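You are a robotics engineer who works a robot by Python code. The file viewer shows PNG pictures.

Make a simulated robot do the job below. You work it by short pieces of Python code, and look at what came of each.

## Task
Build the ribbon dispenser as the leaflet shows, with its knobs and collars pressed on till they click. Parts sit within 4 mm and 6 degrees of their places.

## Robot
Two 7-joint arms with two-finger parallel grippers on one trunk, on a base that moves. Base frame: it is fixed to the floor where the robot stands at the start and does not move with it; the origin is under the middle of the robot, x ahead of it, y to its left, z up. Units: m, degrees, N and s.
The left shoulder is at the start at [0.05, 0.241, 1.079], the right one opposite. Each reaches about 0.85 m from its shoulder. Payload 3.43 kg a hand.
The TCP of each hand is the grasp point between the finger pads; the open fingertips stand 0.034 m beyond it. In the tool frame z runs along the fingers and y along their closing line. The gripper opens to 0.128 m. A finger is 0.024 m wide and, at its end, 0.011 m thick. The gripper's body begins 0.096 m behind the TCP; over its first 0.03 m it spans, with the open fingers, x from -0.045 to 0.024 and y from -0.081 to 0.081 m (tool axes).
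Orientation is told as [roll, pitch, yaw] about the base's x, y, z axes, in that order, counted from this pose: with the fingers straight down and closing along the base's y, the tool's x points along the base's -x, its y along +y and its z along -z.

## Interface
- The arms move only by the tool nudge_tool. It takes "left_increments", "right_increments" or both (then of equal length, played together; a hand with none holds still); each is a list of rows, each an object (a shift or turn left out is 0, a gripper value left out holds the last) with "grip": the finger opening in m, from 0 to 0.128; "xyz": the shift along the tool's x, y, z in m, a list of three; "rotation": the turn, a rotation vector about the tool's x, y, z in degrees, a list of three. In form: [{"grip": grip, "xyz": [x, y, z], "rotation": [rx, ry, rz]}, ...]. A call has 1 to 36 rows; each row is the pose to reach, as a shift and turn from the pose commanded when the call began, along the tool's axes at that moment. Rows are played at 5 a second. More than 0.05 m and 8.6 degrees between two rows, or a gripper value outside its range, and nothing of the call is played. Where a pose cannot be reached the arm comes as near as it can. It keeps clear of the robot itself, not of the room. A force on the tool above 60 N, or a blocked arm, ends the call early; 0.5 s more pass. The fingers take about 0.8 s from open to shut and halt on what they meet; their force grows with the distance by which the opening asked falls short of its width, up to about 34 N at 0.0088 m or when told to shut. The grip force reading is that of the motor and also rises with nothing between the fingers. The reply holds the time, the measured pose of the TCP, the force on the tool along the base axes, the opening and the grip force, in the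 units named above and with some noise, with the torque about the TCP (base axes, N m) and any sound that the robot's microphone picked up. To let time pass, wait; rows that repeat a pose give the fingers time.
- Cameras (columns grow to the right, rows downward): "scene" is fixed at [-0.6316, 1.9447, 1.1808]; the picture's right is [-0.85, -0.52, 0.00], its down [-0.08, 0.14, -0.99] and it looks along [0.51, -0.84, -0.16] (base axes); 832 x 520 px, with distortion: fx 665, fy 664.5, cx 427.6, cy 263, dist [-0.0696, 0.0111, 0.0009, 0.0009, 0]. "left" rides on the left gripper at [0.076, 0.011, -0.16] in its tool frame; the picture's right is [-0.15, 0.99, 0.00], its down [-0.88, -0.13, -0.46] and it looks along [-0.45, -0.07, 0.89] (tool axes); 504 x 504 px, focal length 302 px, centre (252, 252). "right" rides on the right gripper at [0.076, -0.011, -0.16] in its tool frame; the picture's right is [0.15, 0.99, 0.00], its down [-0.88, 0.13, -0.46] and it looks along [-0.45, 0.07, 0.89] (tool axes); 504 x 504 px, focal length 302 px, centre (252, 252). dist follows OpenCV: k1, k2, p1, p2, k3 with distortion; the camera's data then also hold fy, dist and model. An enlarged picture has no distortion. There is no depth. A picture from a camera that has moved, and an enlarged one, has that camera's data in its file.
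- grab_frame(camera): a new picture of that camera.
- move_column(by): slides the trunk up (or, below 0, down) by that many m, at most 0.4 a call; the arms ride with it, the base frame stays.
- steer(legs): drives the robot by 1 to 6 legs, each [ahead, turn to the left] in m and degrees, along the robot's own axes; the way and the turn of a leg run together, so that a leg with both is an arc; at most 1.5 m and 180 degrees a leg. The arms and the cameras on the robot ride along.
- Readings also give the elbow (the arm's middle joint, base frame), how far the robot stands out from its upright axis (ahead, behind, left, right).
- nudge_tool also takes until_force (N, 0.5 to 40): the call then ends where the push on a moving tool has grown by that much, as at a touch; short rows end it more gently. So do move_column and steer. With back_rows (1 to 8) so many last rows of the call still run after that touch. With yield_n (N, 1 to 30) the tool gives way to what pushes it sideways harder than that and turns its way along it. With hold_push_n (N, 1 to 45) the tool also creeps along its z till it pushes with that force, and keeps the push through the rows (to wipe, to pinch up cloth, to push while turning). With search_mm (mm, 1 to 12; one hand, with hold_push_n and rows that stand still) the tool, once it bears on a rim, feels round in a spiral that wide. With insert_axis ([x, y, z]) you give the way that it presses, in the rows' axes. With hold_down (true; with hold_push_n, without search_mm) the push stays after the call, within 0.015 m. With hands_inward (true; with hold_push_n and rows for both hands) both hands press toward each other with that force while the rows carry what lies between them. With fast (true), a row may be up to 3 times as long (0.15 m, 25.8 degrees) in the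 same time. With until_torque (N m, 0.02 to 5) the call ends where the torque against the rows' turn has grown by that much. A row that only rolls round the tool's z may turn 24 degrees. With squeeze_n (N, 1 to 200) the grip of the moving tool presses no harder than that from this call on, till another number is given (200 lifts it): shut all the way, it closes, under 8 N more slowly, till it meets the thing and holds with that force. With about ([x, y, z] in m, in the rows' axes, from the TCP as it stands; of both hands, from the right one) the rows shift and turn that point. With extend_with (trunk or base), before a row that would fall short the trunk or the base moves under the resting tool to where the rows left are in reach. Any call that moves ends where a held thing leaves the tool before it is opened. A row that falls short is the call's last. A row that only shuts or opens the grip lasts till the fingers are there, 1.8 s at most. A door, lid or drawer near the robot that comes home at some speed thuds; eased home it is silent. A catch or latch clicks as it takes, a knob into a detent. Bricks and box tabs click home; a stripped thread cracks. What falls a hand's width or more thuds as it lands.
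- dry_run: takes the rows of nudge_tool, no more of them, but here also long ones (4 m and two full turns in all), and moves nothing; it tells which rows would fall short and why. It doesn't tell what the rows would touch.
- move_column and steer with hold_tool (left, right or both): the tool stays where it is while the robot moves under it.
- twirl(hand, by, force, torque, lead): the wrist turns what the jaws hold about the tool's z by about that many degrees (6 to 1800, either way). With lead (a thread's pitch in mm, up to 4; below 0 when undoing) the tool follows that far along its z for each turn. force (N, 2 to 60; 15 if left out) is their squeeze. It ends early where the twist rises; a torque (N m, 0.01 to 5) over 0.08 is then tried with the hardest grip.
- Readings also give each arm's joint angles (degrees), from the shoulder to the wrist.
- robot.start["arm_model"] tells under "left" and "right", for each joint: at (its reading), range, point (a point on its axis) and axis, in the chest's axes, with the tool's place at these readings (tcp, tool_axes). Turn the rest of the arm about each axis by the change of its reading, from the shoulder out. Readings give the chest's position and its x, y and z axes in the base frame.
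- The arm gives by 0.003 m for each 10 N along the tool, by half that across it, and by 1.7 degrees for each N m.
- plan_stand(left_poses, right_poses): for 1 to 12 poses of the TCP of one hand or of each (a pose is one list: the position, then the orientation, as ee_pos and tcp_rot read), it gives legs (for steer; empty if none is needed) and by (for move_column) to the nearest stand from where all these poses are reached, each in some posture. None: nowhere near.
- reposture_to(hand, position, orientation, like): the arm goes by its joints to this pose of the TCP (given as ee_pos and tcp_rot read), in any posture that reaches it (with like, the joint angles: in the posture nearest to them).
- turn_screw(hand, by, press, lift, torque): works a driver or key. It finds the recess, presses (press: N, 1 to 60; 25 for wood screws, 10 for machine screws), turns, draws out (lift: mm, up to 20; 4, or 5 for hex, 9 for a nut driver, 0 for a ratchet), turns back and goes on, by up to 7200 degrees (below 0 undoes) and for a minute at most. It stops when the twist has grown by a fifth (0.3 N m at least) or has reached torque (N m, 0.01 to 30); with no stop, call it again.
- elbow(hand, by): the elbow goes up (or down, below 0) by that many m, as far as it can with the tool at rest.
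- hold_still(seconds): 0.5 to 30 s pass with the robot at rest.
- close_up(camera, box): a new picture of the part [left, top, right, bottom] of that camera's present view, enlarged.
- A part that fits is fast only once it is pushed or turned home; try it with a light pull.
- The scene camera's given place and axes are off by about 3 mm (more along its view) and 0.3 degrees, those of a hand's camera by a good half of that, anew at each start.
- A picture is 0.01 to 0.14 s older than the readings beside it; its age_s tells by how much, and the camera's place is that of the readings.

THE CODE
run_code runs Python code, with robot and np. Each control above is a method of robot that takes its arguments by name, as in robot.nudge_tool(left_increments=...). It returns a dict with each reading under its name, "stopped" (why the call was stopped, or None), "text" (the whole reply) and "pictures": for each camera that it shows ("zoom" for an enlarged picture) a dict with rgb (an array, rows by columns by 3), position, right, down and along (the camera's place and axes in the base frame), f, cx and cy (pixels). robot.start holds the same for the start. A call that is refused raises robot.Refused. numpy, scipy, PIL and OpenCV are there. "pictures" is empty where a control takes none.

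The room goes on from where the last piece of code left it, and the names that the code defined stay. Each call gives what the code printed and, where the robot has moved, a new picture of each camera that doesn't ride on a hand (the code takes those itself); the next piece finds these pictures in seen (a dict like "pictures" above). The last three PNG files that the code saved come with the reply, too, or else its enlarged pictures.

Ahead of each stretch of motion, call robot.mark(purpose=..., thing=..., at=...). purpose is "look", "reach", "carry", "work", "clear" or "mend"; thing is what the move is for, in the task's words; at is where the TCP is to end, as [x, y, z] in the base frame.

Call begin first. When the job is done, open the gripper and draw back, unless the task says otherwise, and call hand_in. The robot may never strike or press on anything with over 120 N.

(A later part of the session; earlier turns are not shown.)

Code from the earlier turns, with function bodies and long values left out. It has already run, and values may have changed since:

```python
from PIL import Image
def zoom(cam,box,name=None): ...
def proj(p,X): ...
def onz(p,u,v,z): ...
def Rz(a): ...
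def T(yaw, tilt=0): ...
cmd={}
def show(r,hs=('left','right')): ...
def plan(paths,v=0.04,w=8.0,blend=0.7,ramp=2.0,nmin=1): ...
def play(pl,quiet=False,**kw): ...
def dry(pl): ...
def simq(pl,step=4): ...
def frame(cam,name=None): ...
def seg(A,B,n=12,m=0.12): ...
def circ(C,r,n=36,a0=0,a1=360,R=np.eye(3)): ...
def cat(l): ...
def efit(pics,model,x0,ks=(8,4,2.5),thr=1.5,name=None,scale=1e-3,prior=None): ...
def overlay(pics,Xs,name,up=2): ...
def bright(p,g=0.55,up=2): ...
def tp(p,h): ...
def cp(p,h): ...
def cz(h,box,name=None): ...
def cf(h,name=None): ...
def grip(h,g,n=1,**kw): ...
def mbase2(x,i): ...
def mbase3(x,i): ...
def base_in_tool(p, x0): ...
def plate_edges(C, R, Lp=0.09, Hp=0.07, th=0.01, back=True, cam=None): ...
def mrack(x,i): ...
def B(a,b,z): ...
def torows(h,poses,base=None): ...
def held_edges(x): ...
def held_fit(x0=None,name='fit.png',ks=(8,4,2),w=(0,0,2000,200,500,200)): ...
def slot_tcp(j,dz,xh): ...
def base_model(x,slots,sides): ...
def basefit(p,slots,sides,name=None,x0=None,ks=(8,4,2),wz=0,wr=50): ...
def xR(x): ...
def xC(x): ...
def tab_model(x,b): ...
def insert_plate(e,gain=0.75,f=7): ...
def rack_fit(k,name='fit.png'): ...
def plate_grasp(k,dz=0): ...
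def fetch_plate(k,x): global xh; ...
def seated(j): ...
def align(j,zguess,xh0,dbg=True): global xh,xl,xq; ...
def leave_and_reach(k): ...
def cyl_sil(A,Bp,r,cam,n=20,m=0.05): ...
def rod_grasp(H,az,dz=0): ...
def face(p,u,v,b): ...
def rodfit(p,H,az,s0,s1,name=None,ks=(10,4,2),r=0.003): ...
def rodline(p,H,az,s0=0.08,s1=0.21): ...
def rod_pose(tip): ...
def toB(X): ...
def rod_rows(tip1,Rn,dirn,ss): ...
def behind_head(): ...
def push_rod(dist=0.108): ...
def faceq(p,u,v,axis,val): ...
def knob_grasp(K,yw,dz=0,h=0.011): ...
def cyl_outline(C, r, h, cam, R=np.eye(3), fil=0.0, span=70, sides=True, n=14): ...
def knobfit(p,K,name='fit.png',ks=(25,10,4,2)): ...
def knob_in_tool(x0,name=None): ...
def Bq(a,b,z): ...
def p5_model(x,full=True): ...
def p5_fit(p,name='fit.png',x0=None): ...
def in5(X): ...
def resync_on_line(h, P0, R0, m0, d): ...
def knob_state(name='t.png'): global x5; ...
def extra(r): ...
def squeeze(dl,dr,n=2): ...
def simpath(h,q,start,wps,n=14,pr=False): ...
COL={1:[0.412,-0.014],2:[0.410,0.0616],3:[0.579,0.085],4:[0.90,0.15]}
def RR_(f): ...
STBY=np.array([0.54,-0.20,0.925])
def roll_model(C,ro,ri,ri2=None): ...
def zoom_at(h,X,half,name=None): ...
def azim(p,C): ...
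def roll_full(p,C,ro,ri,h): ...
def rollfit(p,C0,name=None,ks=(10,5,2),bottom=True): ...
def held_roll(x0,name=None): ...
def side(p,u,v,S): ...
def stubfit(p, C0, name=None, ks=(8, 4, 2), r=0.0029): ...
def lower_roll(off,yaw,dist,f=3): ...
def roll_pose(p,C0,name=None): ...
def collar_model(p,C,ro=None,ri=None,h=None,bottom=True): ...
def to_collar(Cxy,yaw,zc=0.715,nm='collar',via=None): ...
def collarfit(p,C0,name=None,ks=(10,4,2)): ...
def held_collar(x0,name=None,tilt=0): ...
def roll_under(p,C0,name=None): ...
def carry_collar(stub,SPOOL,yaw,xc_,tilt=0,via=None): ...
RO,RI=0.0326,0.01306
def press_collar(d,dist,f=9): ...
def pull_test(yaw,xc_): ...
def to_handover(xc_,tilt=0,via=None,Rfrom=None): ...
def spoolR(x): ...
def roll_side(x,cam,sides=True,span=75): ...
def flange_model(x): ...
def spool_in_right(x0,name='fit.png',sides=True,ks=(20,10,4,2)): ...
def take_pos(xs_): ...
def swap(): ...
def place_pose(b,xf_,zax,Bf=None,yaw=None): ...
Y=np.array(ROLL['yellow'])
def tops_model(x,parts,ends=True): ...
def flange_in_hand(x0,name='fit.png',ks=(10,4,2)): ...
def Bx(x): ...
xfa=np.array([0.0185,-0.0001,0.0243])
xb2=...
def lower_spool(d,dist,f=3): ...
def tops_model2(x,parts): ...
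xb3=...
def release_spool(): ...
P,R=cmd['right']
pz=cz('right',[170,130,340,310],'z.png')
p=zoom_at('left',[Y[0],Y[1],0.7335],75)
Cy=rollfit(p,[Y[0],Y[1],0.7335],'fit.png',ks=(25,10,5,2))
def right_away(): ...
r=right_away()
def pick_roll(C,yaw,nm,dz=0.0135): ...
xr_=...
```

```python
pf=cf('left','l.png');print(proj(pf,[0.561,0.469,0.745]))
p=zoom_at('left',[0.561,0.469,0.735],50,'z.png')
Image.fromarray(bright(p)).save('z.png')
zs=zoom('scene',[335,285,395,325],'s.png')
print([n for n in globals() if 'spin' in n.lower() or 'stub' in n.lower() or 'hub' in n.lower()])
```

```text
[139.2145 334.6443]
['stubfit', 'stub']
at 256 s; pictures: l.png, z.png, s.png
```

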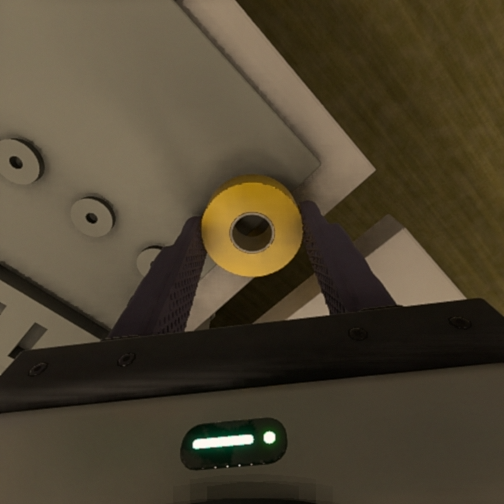

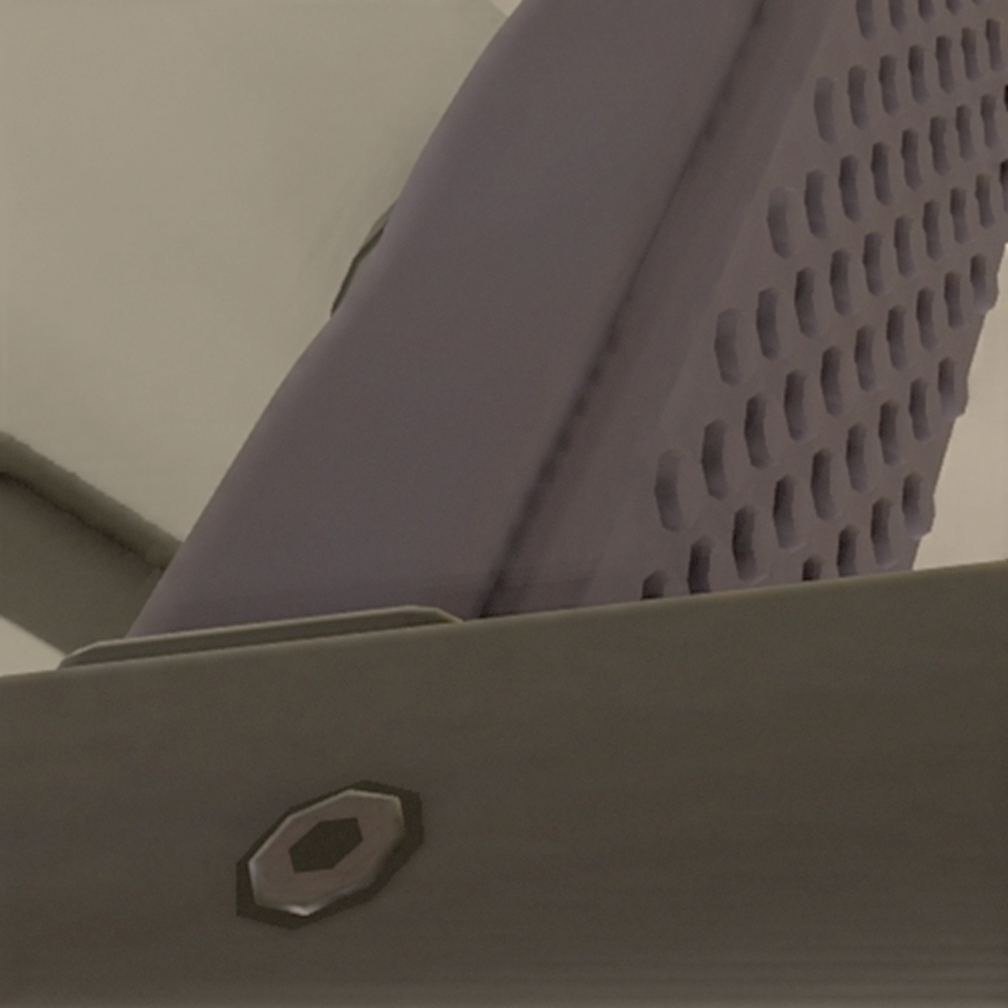

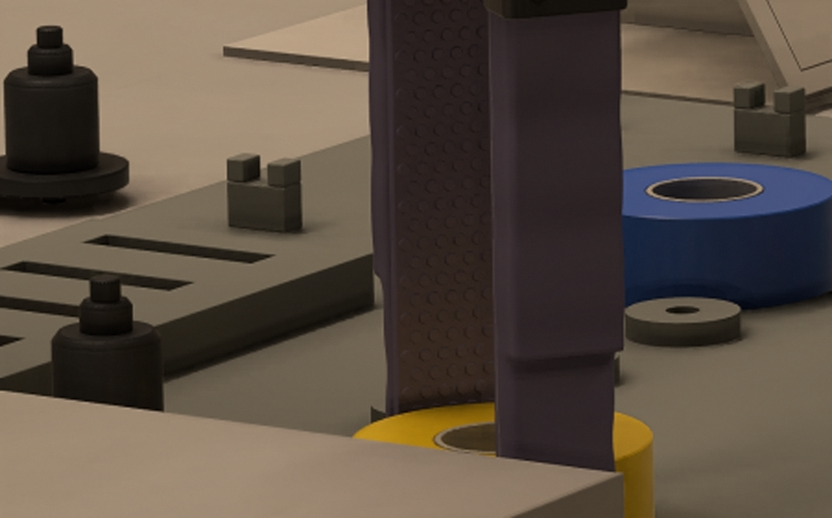

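```python
for uv in [(15,161),(91,217),(155,262)]: print(onz(pf,*uv,0.716))
zs=zoom('scene',[312,283,352,308],'s.png');Image.fromarray(bright(zs,0.55,1)).save('s.png')
p=cz('left',[0,120,180,300]);Image.fromarray(bright(p,0.6,2)).save('z.png')
```

```text
[0.5299 0.3363 0.716 ]
[0.5274 0.3907 0.716 ]
[0.5235 0.4434 0.716 ]
at 256 s; pictures: s.png, z.png
```

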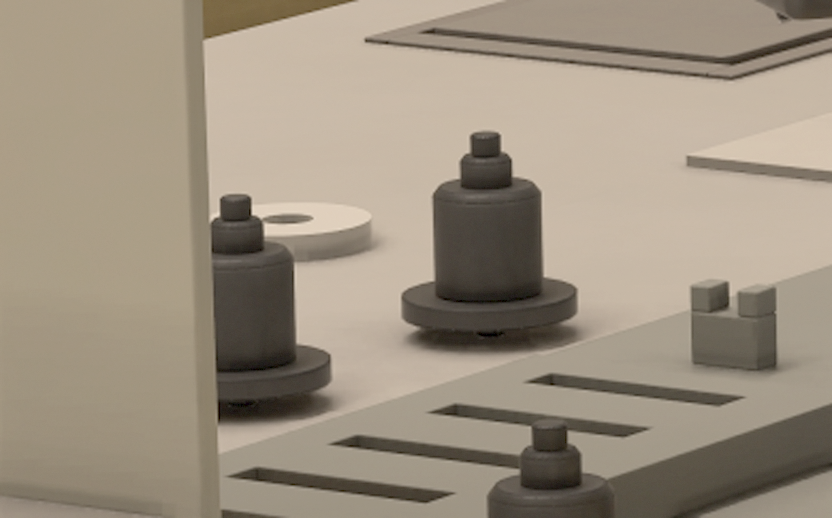

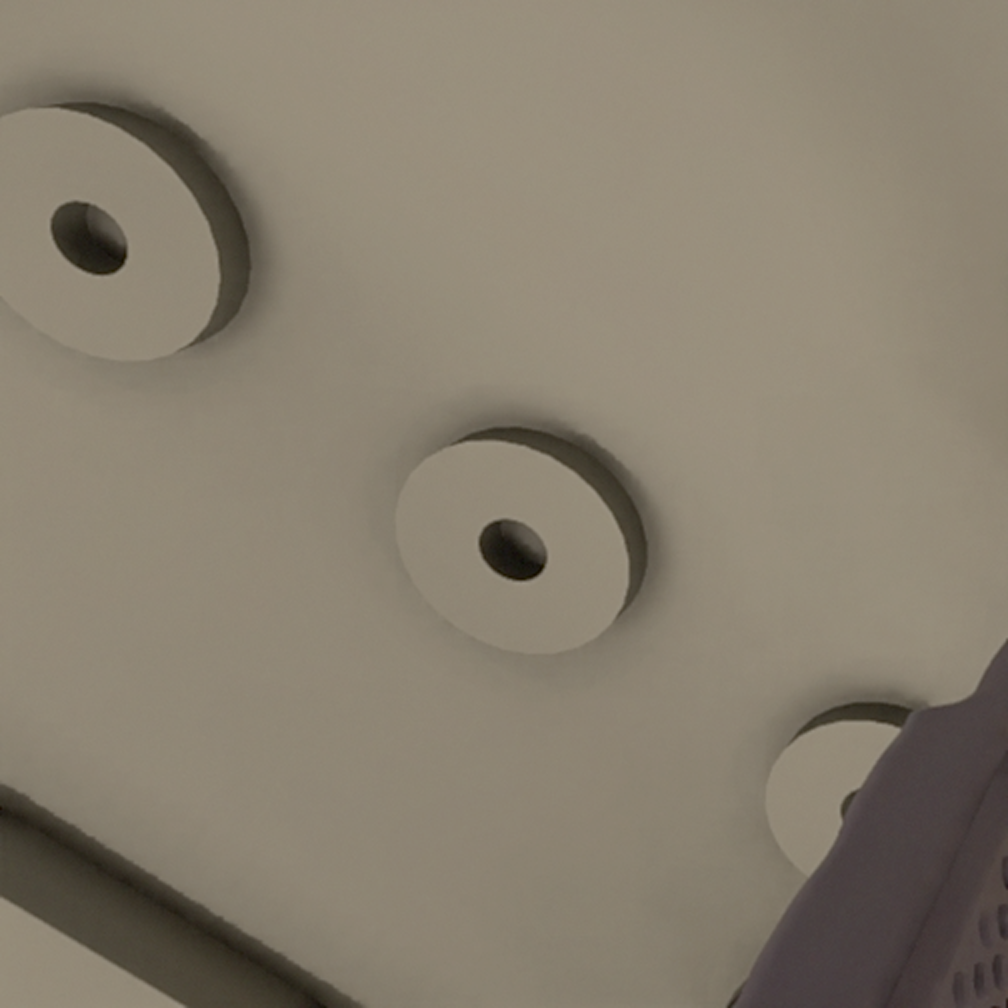

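```python
def carry_roll(S,zstub,yaw,xr_,nm,via=None,tilt=0,gap=0.006):
    P,R=cmd['left'];Rt=T(yaw,tilt)
    Pt=np.array([S[0],S[1],zstub+gap+0.024])-Rz(yaw)@xr_
    robot.mark(purpose='carry',thing=nm+' roll',at=[float(v) for v in Pt-[0,0,gap+0.0365]])
    dirv=np.r_[(Pt-P)[:2],0];dirv/=np.linalg.norm(dirv)
    wps=[(P+[0,0,0.025],R,None,0.015),(P+[0,0,0.062]+dirv*0.02,R,None,0.022)]+(via or [])+[(Pt+[0,0,0.012]-dirv*0.03,Rt,None,0.025),(Pt,Rt,None,0.008)]
    pl=plan({'left':wps});r=dry(pl)
    if 'every row is in reach' in r['text']: r=play(pl)
    return r
r=carry_roll([0.559,0.467],0.756,55,xr_,'yellow')
xr2=held_roll(xr_)
p=cz('left',[212,190,296,274]);Image.fromarray(bright(p,0.5,2)).save('z.png')
zs=zoom('scene',[325,285,365,320]);Image.fromarray(bright(zs,0.55,1)).save('s.png')
pf=cf('left','l.png')
```

```text
13 rows; every row is in reach
t 258.5 stopped: None
  left P [0.5579 0.4677 0.8057] rot [0.1, 0.0, 55.0] dP(mm) [-0.9  0.7  1.2] dR [ 0.06  0.08 -0.  ] F [0.0, 0.0, 0.1] Tq [0.0, 0.0, -0.01] gap 0.0644 gf 34.1 q [  90  107 -106   98  -92   75 -114]
  chest [0.1076, -0.0179, 1.1298] [0.1091, -0.018, -19.6] ["left joints allow a turn about the tool's z of: [50.0, -280.0]"]
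fit [ 0.0004 -0.0002 -0.0189] n 80 med|res|px 0.35
at 259 s; pictures: scene, z.png, s.png, l.png
```

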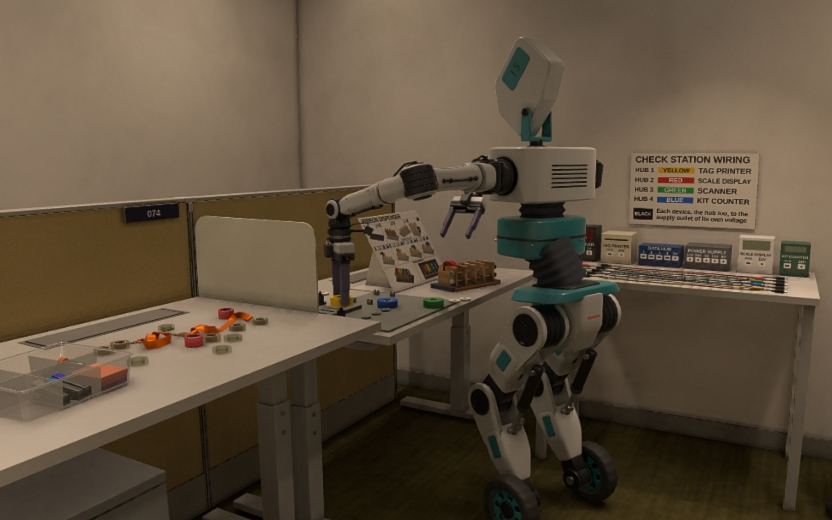

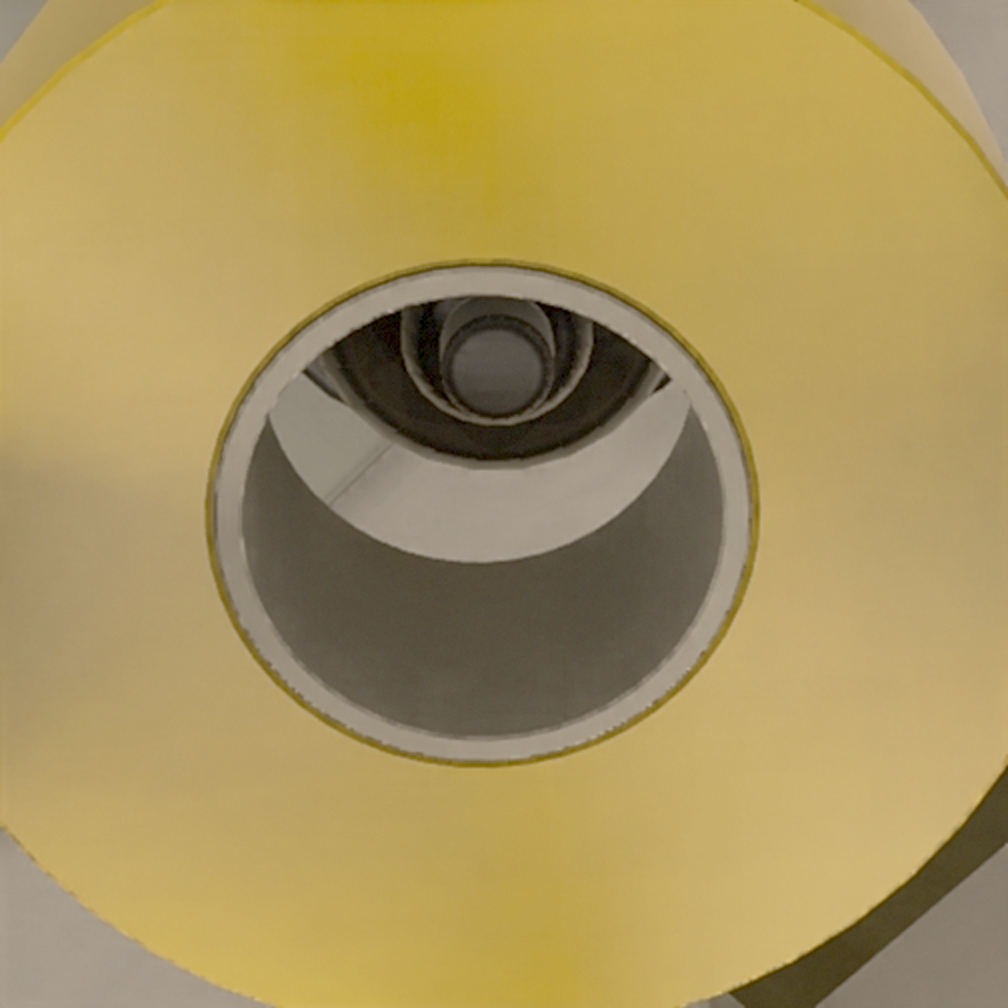

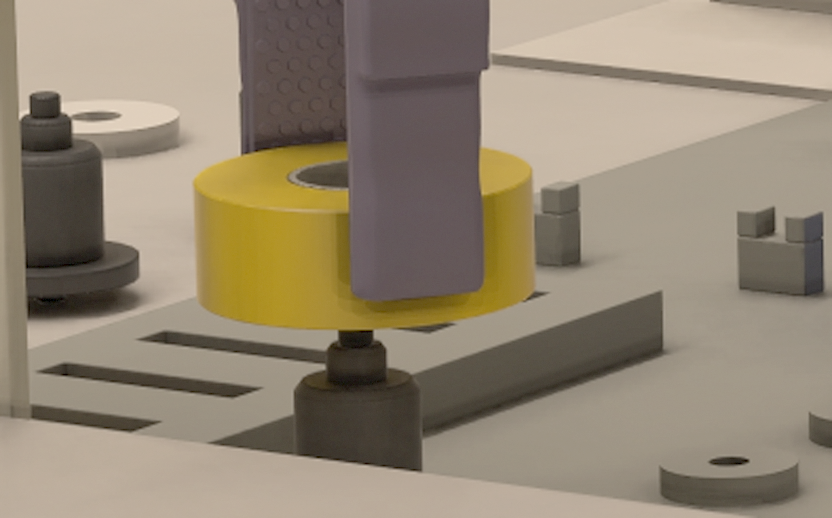

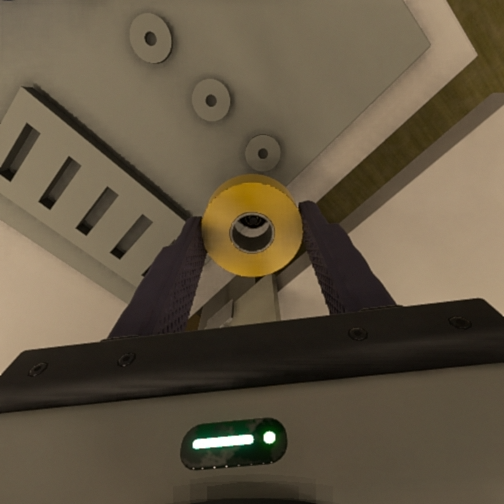

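```python
P,R=cmd['left'];Cr=P+Rz(55)@xr2
xs=roll_pose(cz('left',[175,155,335,315]),Cr);print('roll',Cr,xs)
st=onz(p,248.8,185.3,0.7566);x=stubfit(p,st,'fit.png',r=0.0033,ks=(5,3));print(st,x)
d=(st-Cr)*1000;print('stub - roll',d,'along scene right',d[:2]@np.array(zs['right'])[:2])
print(side(zs,364.5,296,Cr[:2]),side(zs,358,379,Cr[:2]))
```

```text
fit [ 0.5593  0.4674  0.7851  0.0001 -0.0003] n 80 med|res|px 0.28
roll [0.5592 0.4673 0.7855] [ 0.5593  0.4674  0.7851  0.0001 -0.0003]
fit [0.5601 0.4704 0.0032] n 28 med|res|px 0.83
[0.5602 0.4699 0.7566] [0.5601 0.4704 0.0032]
stub - roll [  0.9745   2.6415 -28.9448] along scene right -2.2063258297085144
[ -1.3 755.3] [ -2.9 738.6]
at 259 s; pictures: fit.png
```

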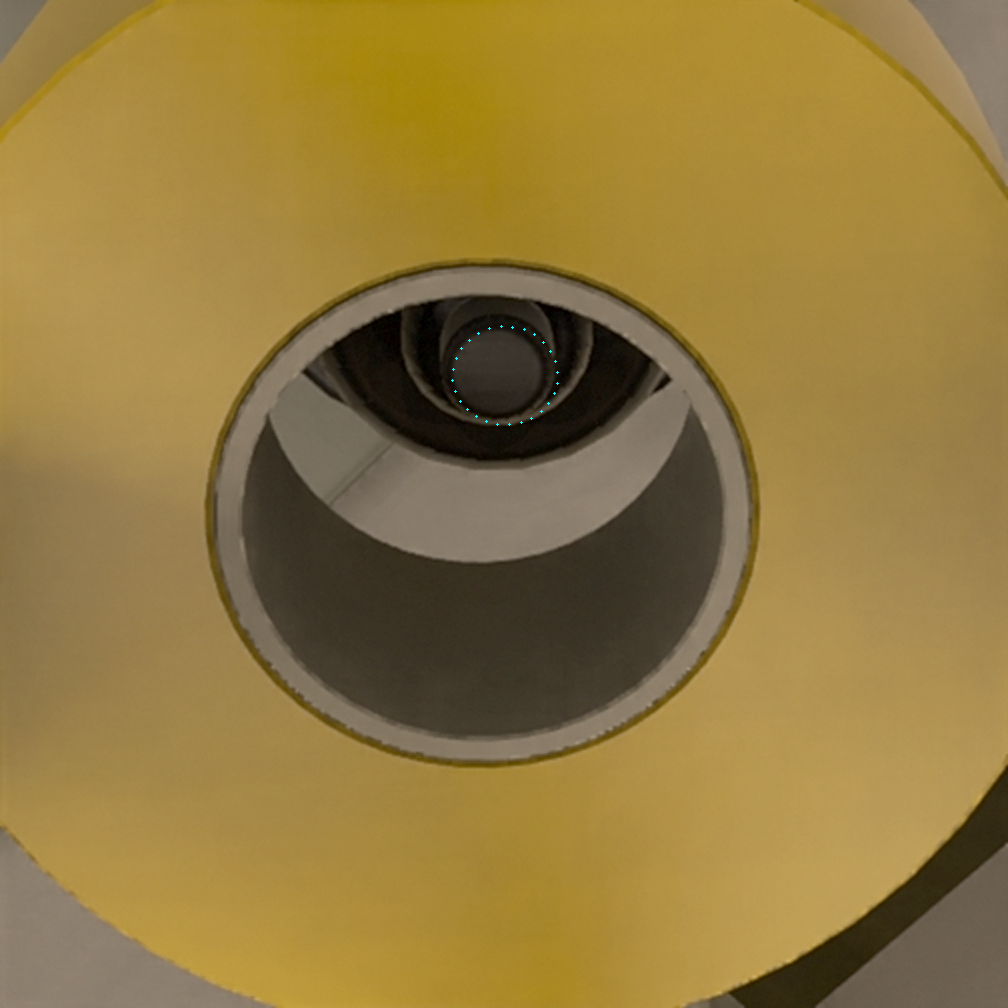

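```python
P,R=cmd['left']
r=play(plan({'left':[(P+[0.0007,0.0022,-0.008],R),(P+[0.0007,0.0022,-0.0145],R)]},v=0.005))
p=cz('left',[212,190,296,274]);Image.fromarray(bright(p,0.5,2)).save('z.png')
zs=zoom('scene',[325,287,365,322]);Image.fromarray(bright(zs,0.55,1)).save('s.png')
```

```text
t 259.8 stopped: None
  left P [0.5597 0.4697 0.7912] rot [0.4, -0.1, 55.0] dP(mm) [0.2 0.5 1.2] dR [0.31 0.27 0.  ] F [-0.1, 0.1, -0.6] Tq [-0.02, -0.01, 0.02] gap 0.0644 gf 34.2 q [  89  106 -108   96  -92   72 -115]
  chest [0.1078, -0.0179, 1.1298] [0.1091, -0.018, -19.6] ["left joints allow a turn about the tool's z of: [50.0, -280.0]"]
at 260 s; pictures: scene, z.png, s.png
```

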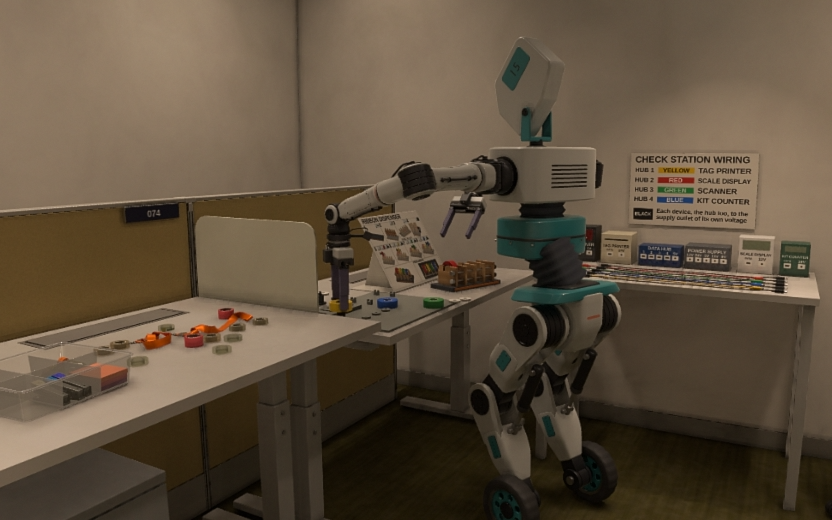

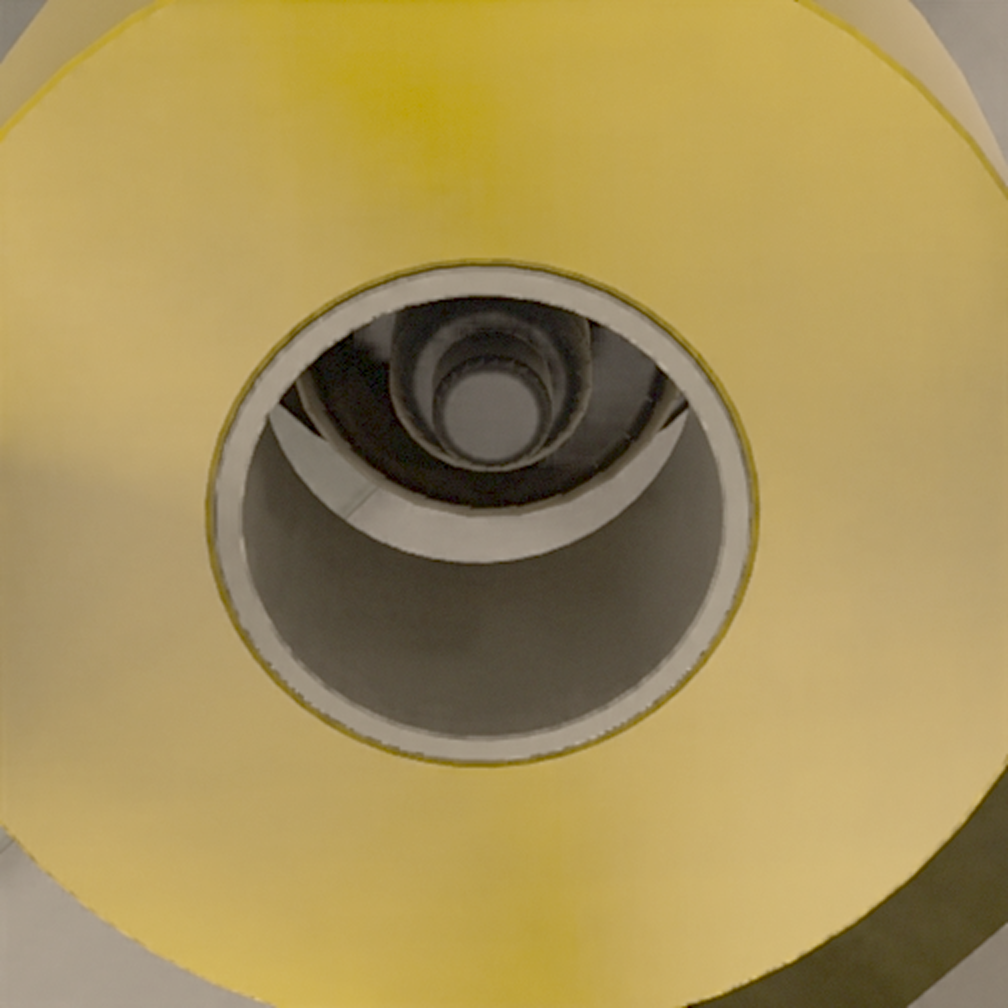

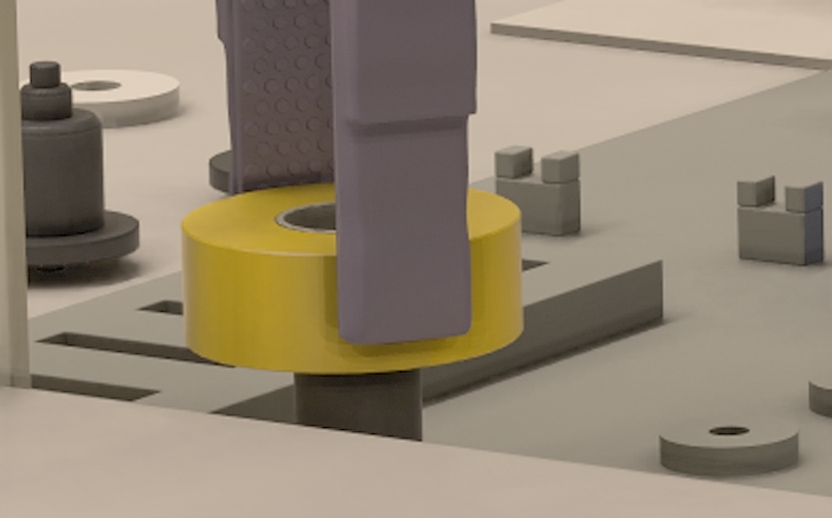

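```python
P,R=cmd['left'];xr2=held_roll(xr2);Cr=P+Rz(55)@xr2
zst=Cr[2]-0.024-0.0018+0.0115
st=onz(p,245.8,206.3,zst);d=(st-Cr)*1000;print('stub - roll',d,'along scene right',d[:2]@np.array(zs['right'])[:2],'tool',Rz(-55)@d)
print(side(zs,353,340,Cr[:2]),side(zs,358.5,349,Cr[:2]))
def spindle_model(x,az):
    C=np.array(x[:3]);return cat([circ(C-[0,0,0.0115+0.002],0.0124,16,az+130,az+230),circ(C-[0,0,0.0005],0.0033,10,az+110,az+250)])
overlay([p],[np.vstack([circ(st,0.003,20)[0],circ(st-[0,0,0.0135],0.0124,60)[0],circ(st-[0,0,0.0115],0.0105,60)[0],circ(Cr-[0,0,0.024],RI,40)[0]])],'fit.png')
```

```text
fit [ 0.0004 -0.0002 -0.019 ] n 80 med|res|px 0.35
stub - roll [ -0.8601   0.0919 -14.3   ] along scene right 0.6867154882747158 tool [ -0.418    0.7573 -14.3   ]
[ -1.9 740.7] [ -0.9 738.9]
at 260 s; pictures: fit.png
```

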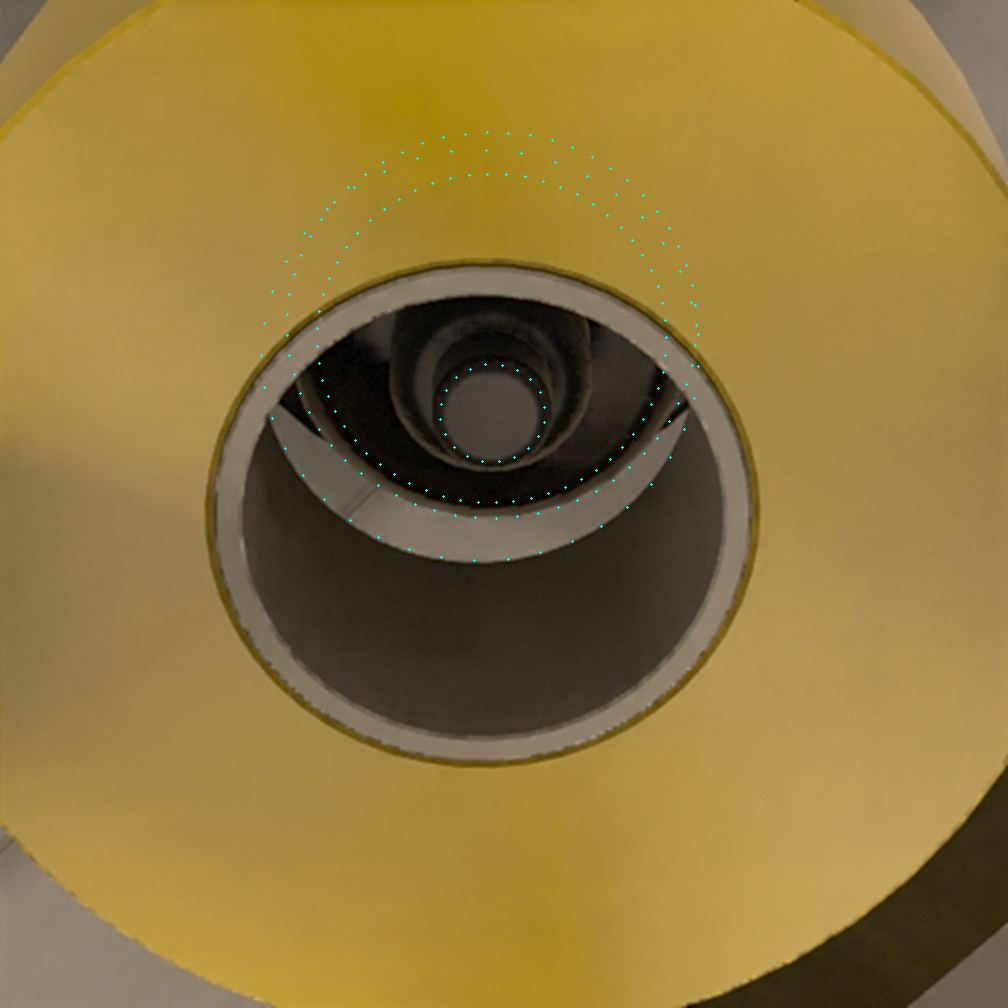

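```python
r=lower_roll(np.array([-0.0006,0.0007]),55,0.0268,2.5)
p=cz('left',[212,190,296,274]);Image.fromarray(bright(p,0.5,2)).save('z.png')
zs=zoom('scene',[325,287,365,322]);Image.fromarray(bright(zs,0.55,1)).save('s.png')
xr2=held_roll(xr2)
```

```text
t 262.9 stopped: stopped in row 11 (left hand): the force on the tool changed by as much as was asked; the commanded pose now lies on the row's line, as far along as the tool got
  left P [0.558  0.4697 0.7655] rot [0.4, -0.1, 55.0] dP(mm) [0. 0. 0.] dR [0. 0. 0.] F [-0.3, 0.4, 0.6] Tq [-0.02, 0.02, 0.01] gap 0.0644 gf 33.6 q [  87  104 -112   94  -92   66 -115]
  chest [0.1077, -0.0179, 1.1298] [0.1091, -0.018, -19.6] ["left joints allow a turn about the tool's z of: [50.0, -280.0]", "stopped in row 11 (left hand): the force on the tool changed by as much as was asked; the commanded pose now lies on the row's line, as far along as the tool got"]
sank 25.700000000000056 ["stopped in row 11 (left hand): the force on the tool changed by as much as was asked; the commanded pose now lies on the row's line, as far along as the tool got"]
fit [-0.     -0.0002 -0.0183] n 80 med|res|px 0.44
at 263 s; pictures: scene, z.png, s.png
```

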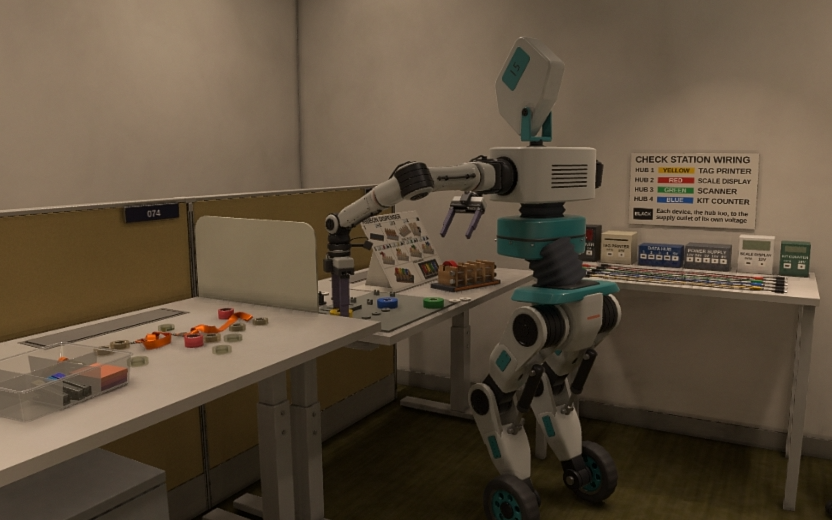

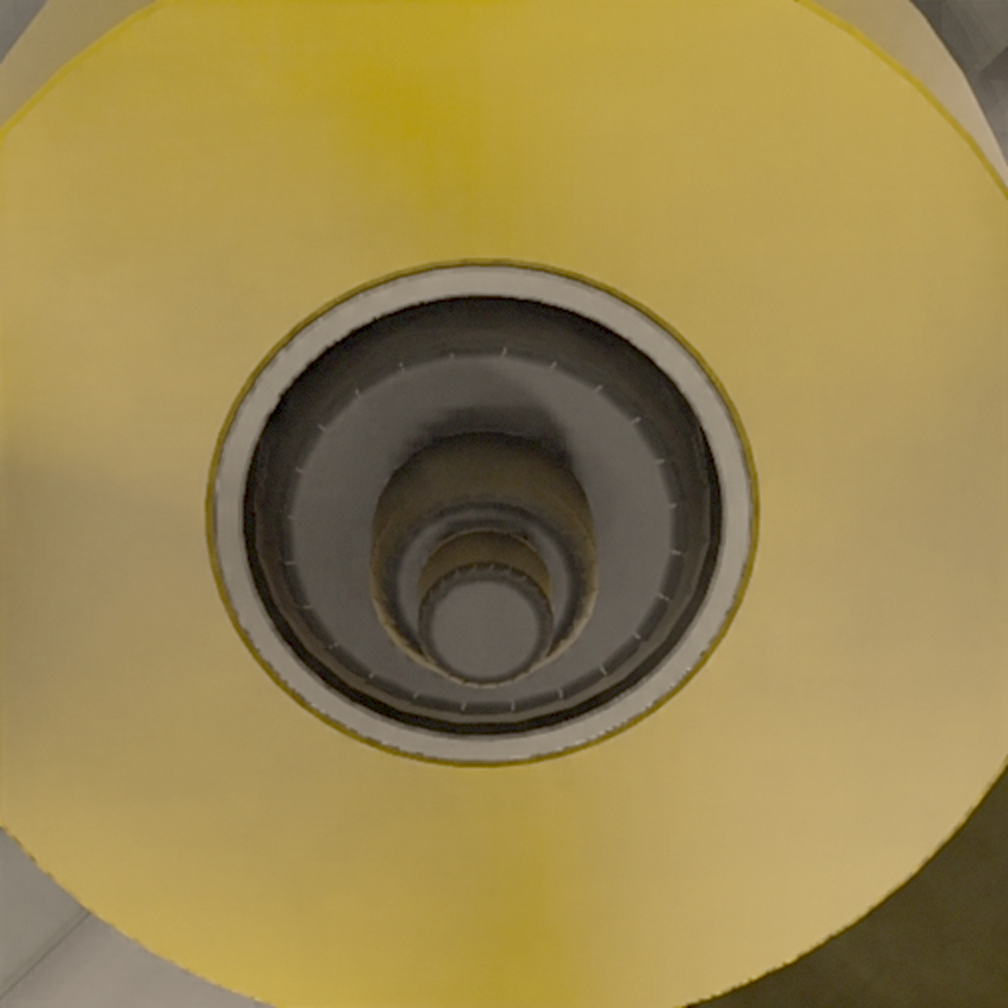

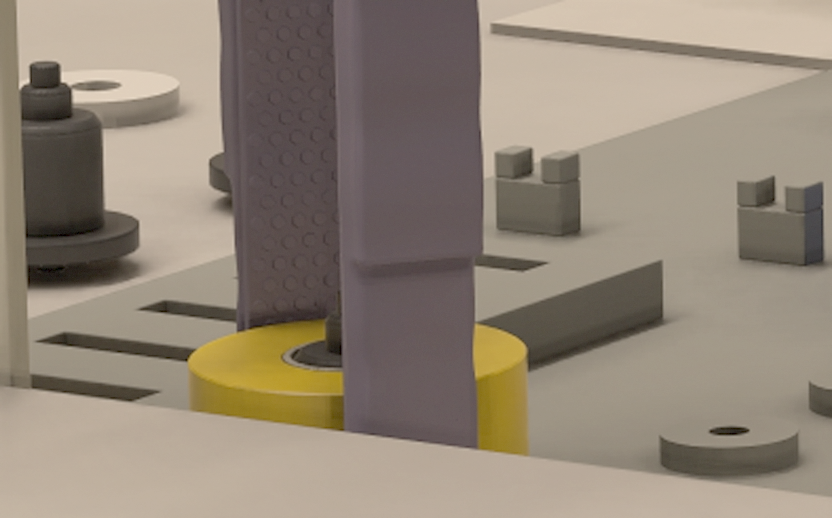

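```python
P,R=cmd['left'];Cr=P+Rz(55)@xr2
robot.mark(purpose='clear',thing='yellow roll',at=[float(v) for v in P+[0,0,0.05]])
r=play({'left':[(P,R,0.069),(P,R,0.078)]})
p=cz('left',[175,155,335,315])
xs=roll_pose(p,Cr,'fit.png');print(Cr,xs)
zs=zoom('scene',[325,287,365,322]);Image.fromarray(bright(zs,0.55,1)).save('s.png')
```

```text
t 264.3 stopped: None
  left P [0.5578 0.4698 0.7655] rot [0.1, 0.0, 55.0] dP(mm) [-1.   0.6  1.2] dR [ 0.06  0.08 -0.  ] F [-0.5, -0.2, 0.2] Tq [-0.01, 0.01, 0.0] gap 0.0776 gf 0.2 q [  87  104 -112   94  -91   66 -115]
  chest [0.1077, -0.0179, 1.1298] [0.1091, -0.018, -19.6] ["left joints allow a turn about the tool's z of: [50.0, -280.0]"]
fit [0.5591 0.469  0.7456 0.0009 0.0002] n 80 med|res|px 0.4
[0.5589 0.469  0.746 ] [0.5591 0.469  0.7456 0.0009 0.0002]
at 264 s; pictures: scene, fit.png, s.png
```

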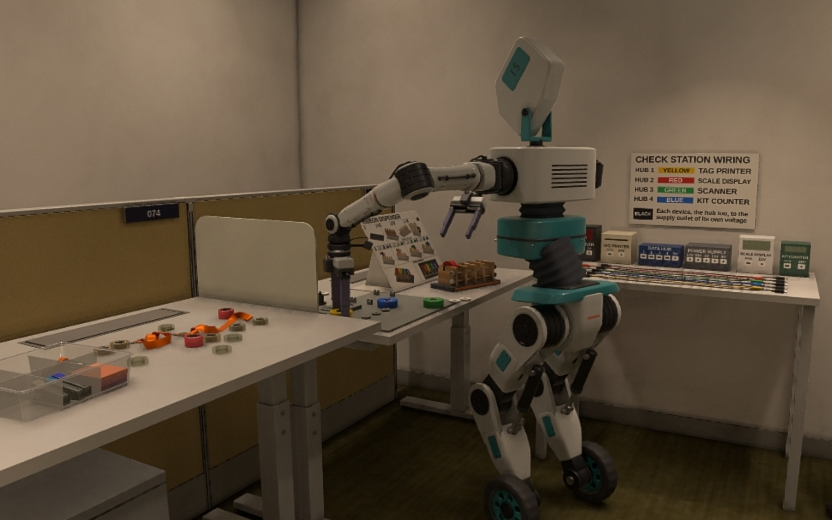

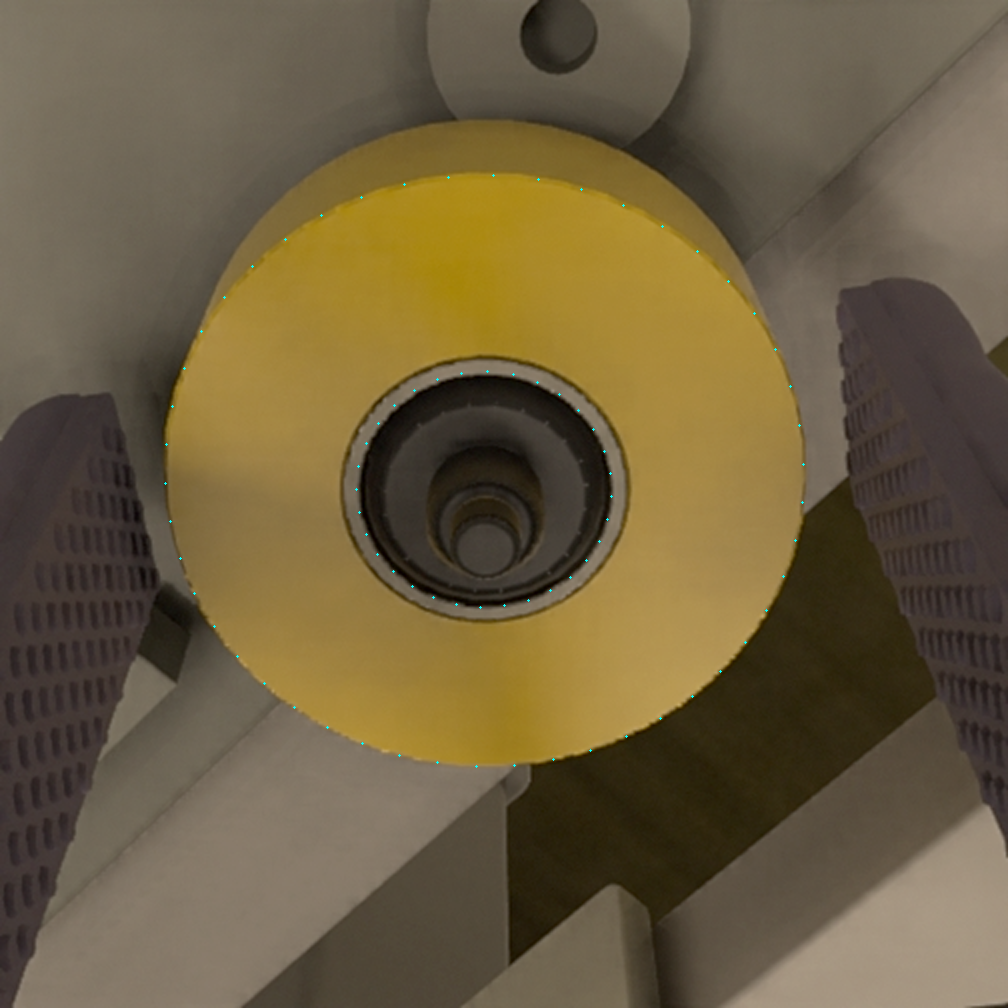

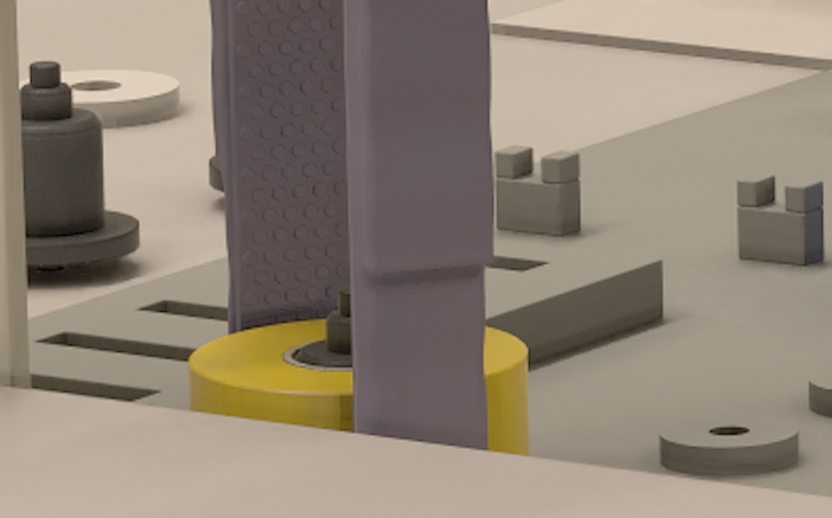

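```python
SPOOL=np.array([0.5590,0.4690,0.7458]);stub=SPOOL+[0,0,0.0127]
def to_collar(Cxy,yaw,zc=0.718,nm='collar',via=None,tilt=0):
    P,R=cmd['left'];Rt=T(yaw,tilt);Pg=np.array([Cxy[0],Cxy[1],zc])-0.028*Rt[:,2]+[0,0,0.024]
    robot.mark(purpose='reach',thing=nm,at=[float(v) for v in Pg-[0,0,0.024]])
    dirv=np.r_[(Pg-P)[:2],0];dirv/=np.linalg.norm(dirv)
    wps=[(P+[0,0,0.03],R,None,0.013),(P+[0,0,0.058]+dirv*0.012,R,None,0.025)]+(via or [])+[(Pg+[0,0,0.04]-dirv*0.02,Rt,0.056),(Pg,Rt,None,0.018)]
    pl=plan({'left':wps});r=dry(pl)
    if 'every row is in reach' not in r['text']: simq(pl);return None
    r=play(pl)
    return zoom_at('left',[Cxy[0],Cxy[1],zc],45)
p=to_collar(COL[2],25)
if p is not None:
    Cc=collarfit(p,[*COL[2],0.718],'fit.png',ks=(30,12,4,2))
    frame('left','l.png')
    zs=zoom('scene',[325,287,365,322]);Image.fromarray(bright(zs,0.55,1)).save('s.png')
```

```text
19 rows; left hand would fall short: row 14, 15 (row 14: joint 4 at its end (1 is at the shoulder); short by 0.028 m and 2.0 degrees; another posture of the arm reaches the last pose; with extend_with the robot looks for a place from which the rows are in reach)
left 0 [0.5588 0.4692 0.7674] [  86.  104. -110.   94.  -91.   66. -115.] 0.0 0.0 j3:37
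left 4 [0.5494 0.4435 0.8179] [  85.  108. -100.  104.  -92.   75. -111.] 0.0 0.0 j2:39
left 8 [0.4994 0.3065 0.8174] [  81.  104.  -99.  129. -100.   75.  -91.] 0.0 0.0 j4:15
left 12 [0.4476 0.1645 0.8127] [  77.   81.  -99.  144. -109.   79.  -64.] 0.0 0.0 j4:0
left 13 [0.4347 0.1293 0.8115] [  77.   71.  -99.  144. -110.   81.  -57.] 2.8 0.5 j4:0
left 16 [0.4126 0.0688 0.7852] [  73.   54. -101.  141. -116.   83.  -46.] 0.0 0.0 j4:3
left 18 [0.41   0.0616 0.77  ] [  71.   52. -102.  139. -119.   82.  -45.] 0.0 0.0 j4:5
at 264 s; pictures: scene
```

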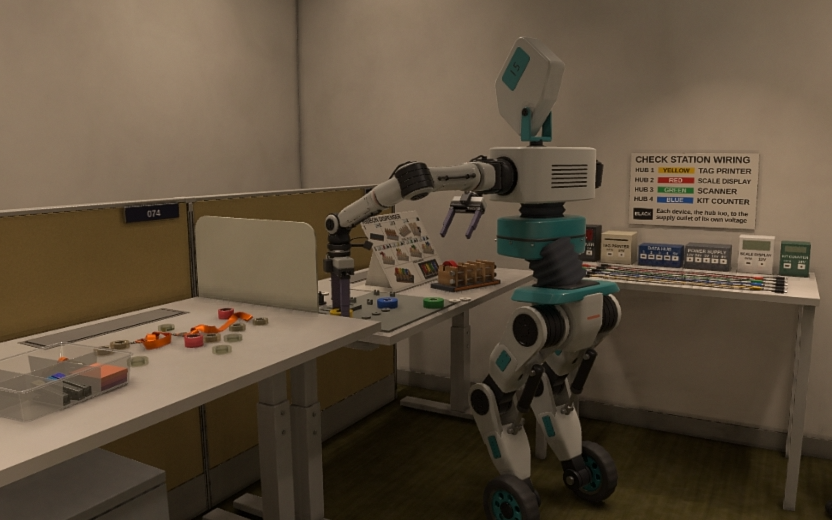

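```python
P,R=cmd['left']
for Cxy in (COL[2],COL[1]):
  for yaw in (25,0):
    Rt=T(yaw);Pg=np.array([Cxy[0],Cxy[1],0.77])
    wps=[(P+[0,0,0.03],R,None,0.013),(P+[-0.002,-0.012,0.058],R,None,0.025),([0.52,0.15,0.805],T((55+2*yaw)/3),0.056),(Pg+[0.03,0.0,0.016],Rt,0.056),(Pg,Rt,None,0.015)]
    pl=plan({'left':wps});r=dry(pl);simq(pl,3)
```

```text
19 rows; every row is in reach
left 0 [0.5588 0.4692 0.7675] [  86.  104. -110.   94.  -91.   66. -115.] 0.0 0.0 j3:37
left 3 [0.5574 0.4602 0.8072] [  85.  106. -102.   99.  -91.   73. -113.] 0.0 0.0 j2:41
left 6 [0.5458 0.3653 0.8171] [  83.  103.  -99.  115.  -95.   75. -100.] 0.0 0.0 j4:29
left 9 [0.5319 0.2495 0.8106] [  81.   91.  -99.  126. -101.   76.  -82.] 0.0 0.0 j4:18
left 12 [0.5064 0.1391 0.8019] [  79.   71.  -98.  131. -105.   78.  -66.] 0.0 0.0 j4:13
left 15 [0.4378 0.0659 0.7836] [  74.   54. -101.  137. -113.   81.  -50.] 0.0 0.0 j4:7
left 18 [0.41   0.0616 0.77  ] [  71.   52. -103.  139. -118.   82.  -44.] 0.0 0.0 j4:5
19 rows; every row is in reach
left 0 [0.5588 0.4692 0.7675] [  86.  104. -110.   94.  -91.   66. -115.] 0.0 0.0 j3:37
left 3 [0.5574 0.4602 0.8072] [  85.  106. -102.   99.  -91.   73. -113.] 0.0 0.0 j2:41
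left 6 [0.5458 0.3653 0.8171] [  83.  103.  -99.  115.  -95.   75. -105.] 0.0 0.0 j4:29
left 9 [0.5319 0.2495 0.8106] [  81.   91.  -98.  126. -101.   76.  -94.] 0.0 0.0 j4:18
left 12 [0.5064 0.1391 0.8019] [  79.   71.  -98.  131. -105.   78.  -84.] 0.0 0.0 j4:13
left 15 [0.4378 0.0659 0.7836] [  75.   54. -101.  137. -113.   81.  -75.] 0.0 0.0 j4:7
left 18 [0.41   0.0616 0.77  ] [  72.   52. -103.  139. -118.   82.  -69.] 0.0 0.0 j4:5
21 rows; every row is in reach
left 0 [0.5588 0.4692 0.7674] [  86.  104. -110.   94.  -91.   66. -115.] 0.0 0.0 j3:37
left 3 [0.5575 0.461  0.8062] [  85.  106. -103.   99.  -91.   73. -113.] 0.0 0.0 j2:41
left 6 [0.5464 0.3704 0.8174] [  83.  104.  -99.  114.  -95.   75. -100.] 0.0 0.0 j4:30
left 9 [0.5328 0.257  0.811 ] [  81.   92.  -99.  125. -100.   76.  -83.] 0.0 0.0 j4:19
left 12 [0.5147 0.145  0.8039] [  79.   72.  -98.  129. -104.   78.  -67.] 0.0 0.0 j4:15
left 15 [0.4684 0.0416 0.7924] [  77.   50.  -98.  130. -108.   82.  -51.] 0.0 0.0 j4:14
left 18 [ 0.4246 -0.0137  0.7767] [  75.   36. -100.  128. -112.   83.  -41.] 0.0 0.0 j4:16
left 20 [ 0.412 -0.014  0.77 ] [  74.   35. -102.  129. -114.   83.  -38.] 0.0 0.0 j4:15
21 rows; every row is in reach
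left 0 [0.5588 0.4692 0.7674] [  86.  104. -110.   94.  -91.   66. -115.] 0.0 0.0 j3:37
left 3 [0.5575 0.461  0.8062] [  85.  106. -103.   99.  -91.   73. -113.] 0.0 0.0 j2:41
left 6 [0.5464 0.3704 0.8174] [  83.  104.  -99.  114.  -95.   75. -105.] 0.0 0.0 j4:30
left 9 [0.5328 0.257  0.811 ] [  81.   92.  -98.  125. -100.   76.  -94.] 0.0 0.0 j4:19
left 12 [0.5147 0.145  0.8039] [  79.   72.  -98.  129. -104.   78.  -84.] 0.0 0.0 j4:15
left 15 [0.4684 0.0416 0.7924] [  77.   50.  -99.  130. -108.   81.  -73.] 0.0 0.0 j4:14
left 18 [ 0.4246 -0.0137  0.7767] [  75.   36. -101.  128. -112.   83.  -66.] 0.0 0.0 j4:16
left 20 [ 0.412 -0.014  0.77 ] [  74.   35. -102.  129. -113.   82.  -63.] 0.0 0.0 j4:15
at 264 s; pictures: scene
```

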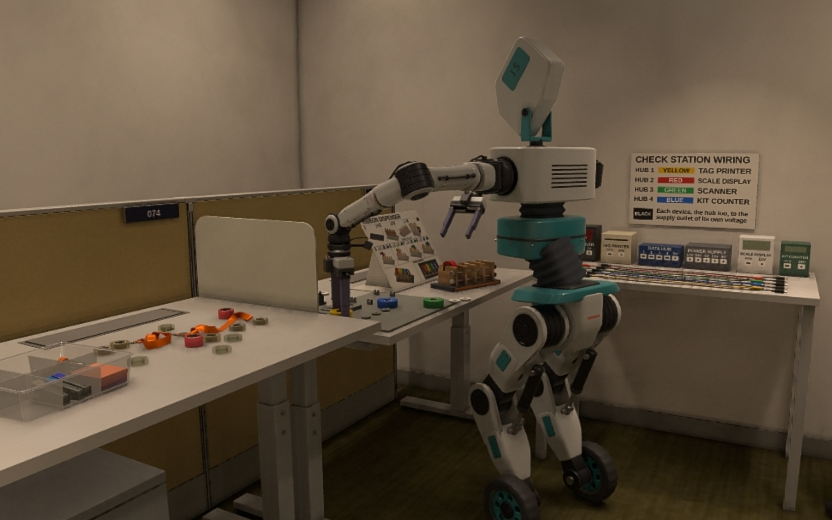

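```python
P,R=cmd['left'];yaw=25;Rt=T(yaw);Pg=np.array([*COL[2],0.77])
wps=[(P+[0,0,0.03],R,None,0.013),(P+[-0.002,-0.012,0.058],R,None,0.025),([0.52,0.15,0.805],T((55+2*yaw)/3),0.056),(Pg+[0.03,0.0,0.016],Rt,0.056),(Pg,Rt,None,0.015)]
robot.mark(purpose='reach',thing='collar',at=[float(v) for v in Pg-[0,0,0.024]])
r=play(plan({'left':wps}))
p=zoom_at('left',[*COL[2],0.718],45)
Cc=collarfit(p,[*COL[2],0.718],'fit.png',ks=(30,12,4,2))
frame('left','l.png')
zs=zoom('scene',[325,287,365,322]);Image.fromarray(bright(zs,0.55,1)).save('s.png')
```

```text
t 268.5 stopped: None
  left P [0.4094 0.0623 0.7703] rot [-0.1, 0.0, 25.2] dP(mm) [-0.6  0.7  0.3] dR [-0.09 -0.04  0.2 ] F [0.9, -1.0, -0.1] Tq [0.0, 0.01, 0.04] gap 0.0565 gf 0.0 q [  78   51 -109  140 -117   78  -42]
  chest [0.1081, -0.0186, 1.1271] [0.1091, -0.018, -19.6] ["left joints allow a turn about the tool's z of: [140.0, -240.0]"]
fit [0.412  0.0595 0.7184] n 72 med|res|px 0.23
at 269 s; pictures: scene, fit.png, l.png, s.png
```

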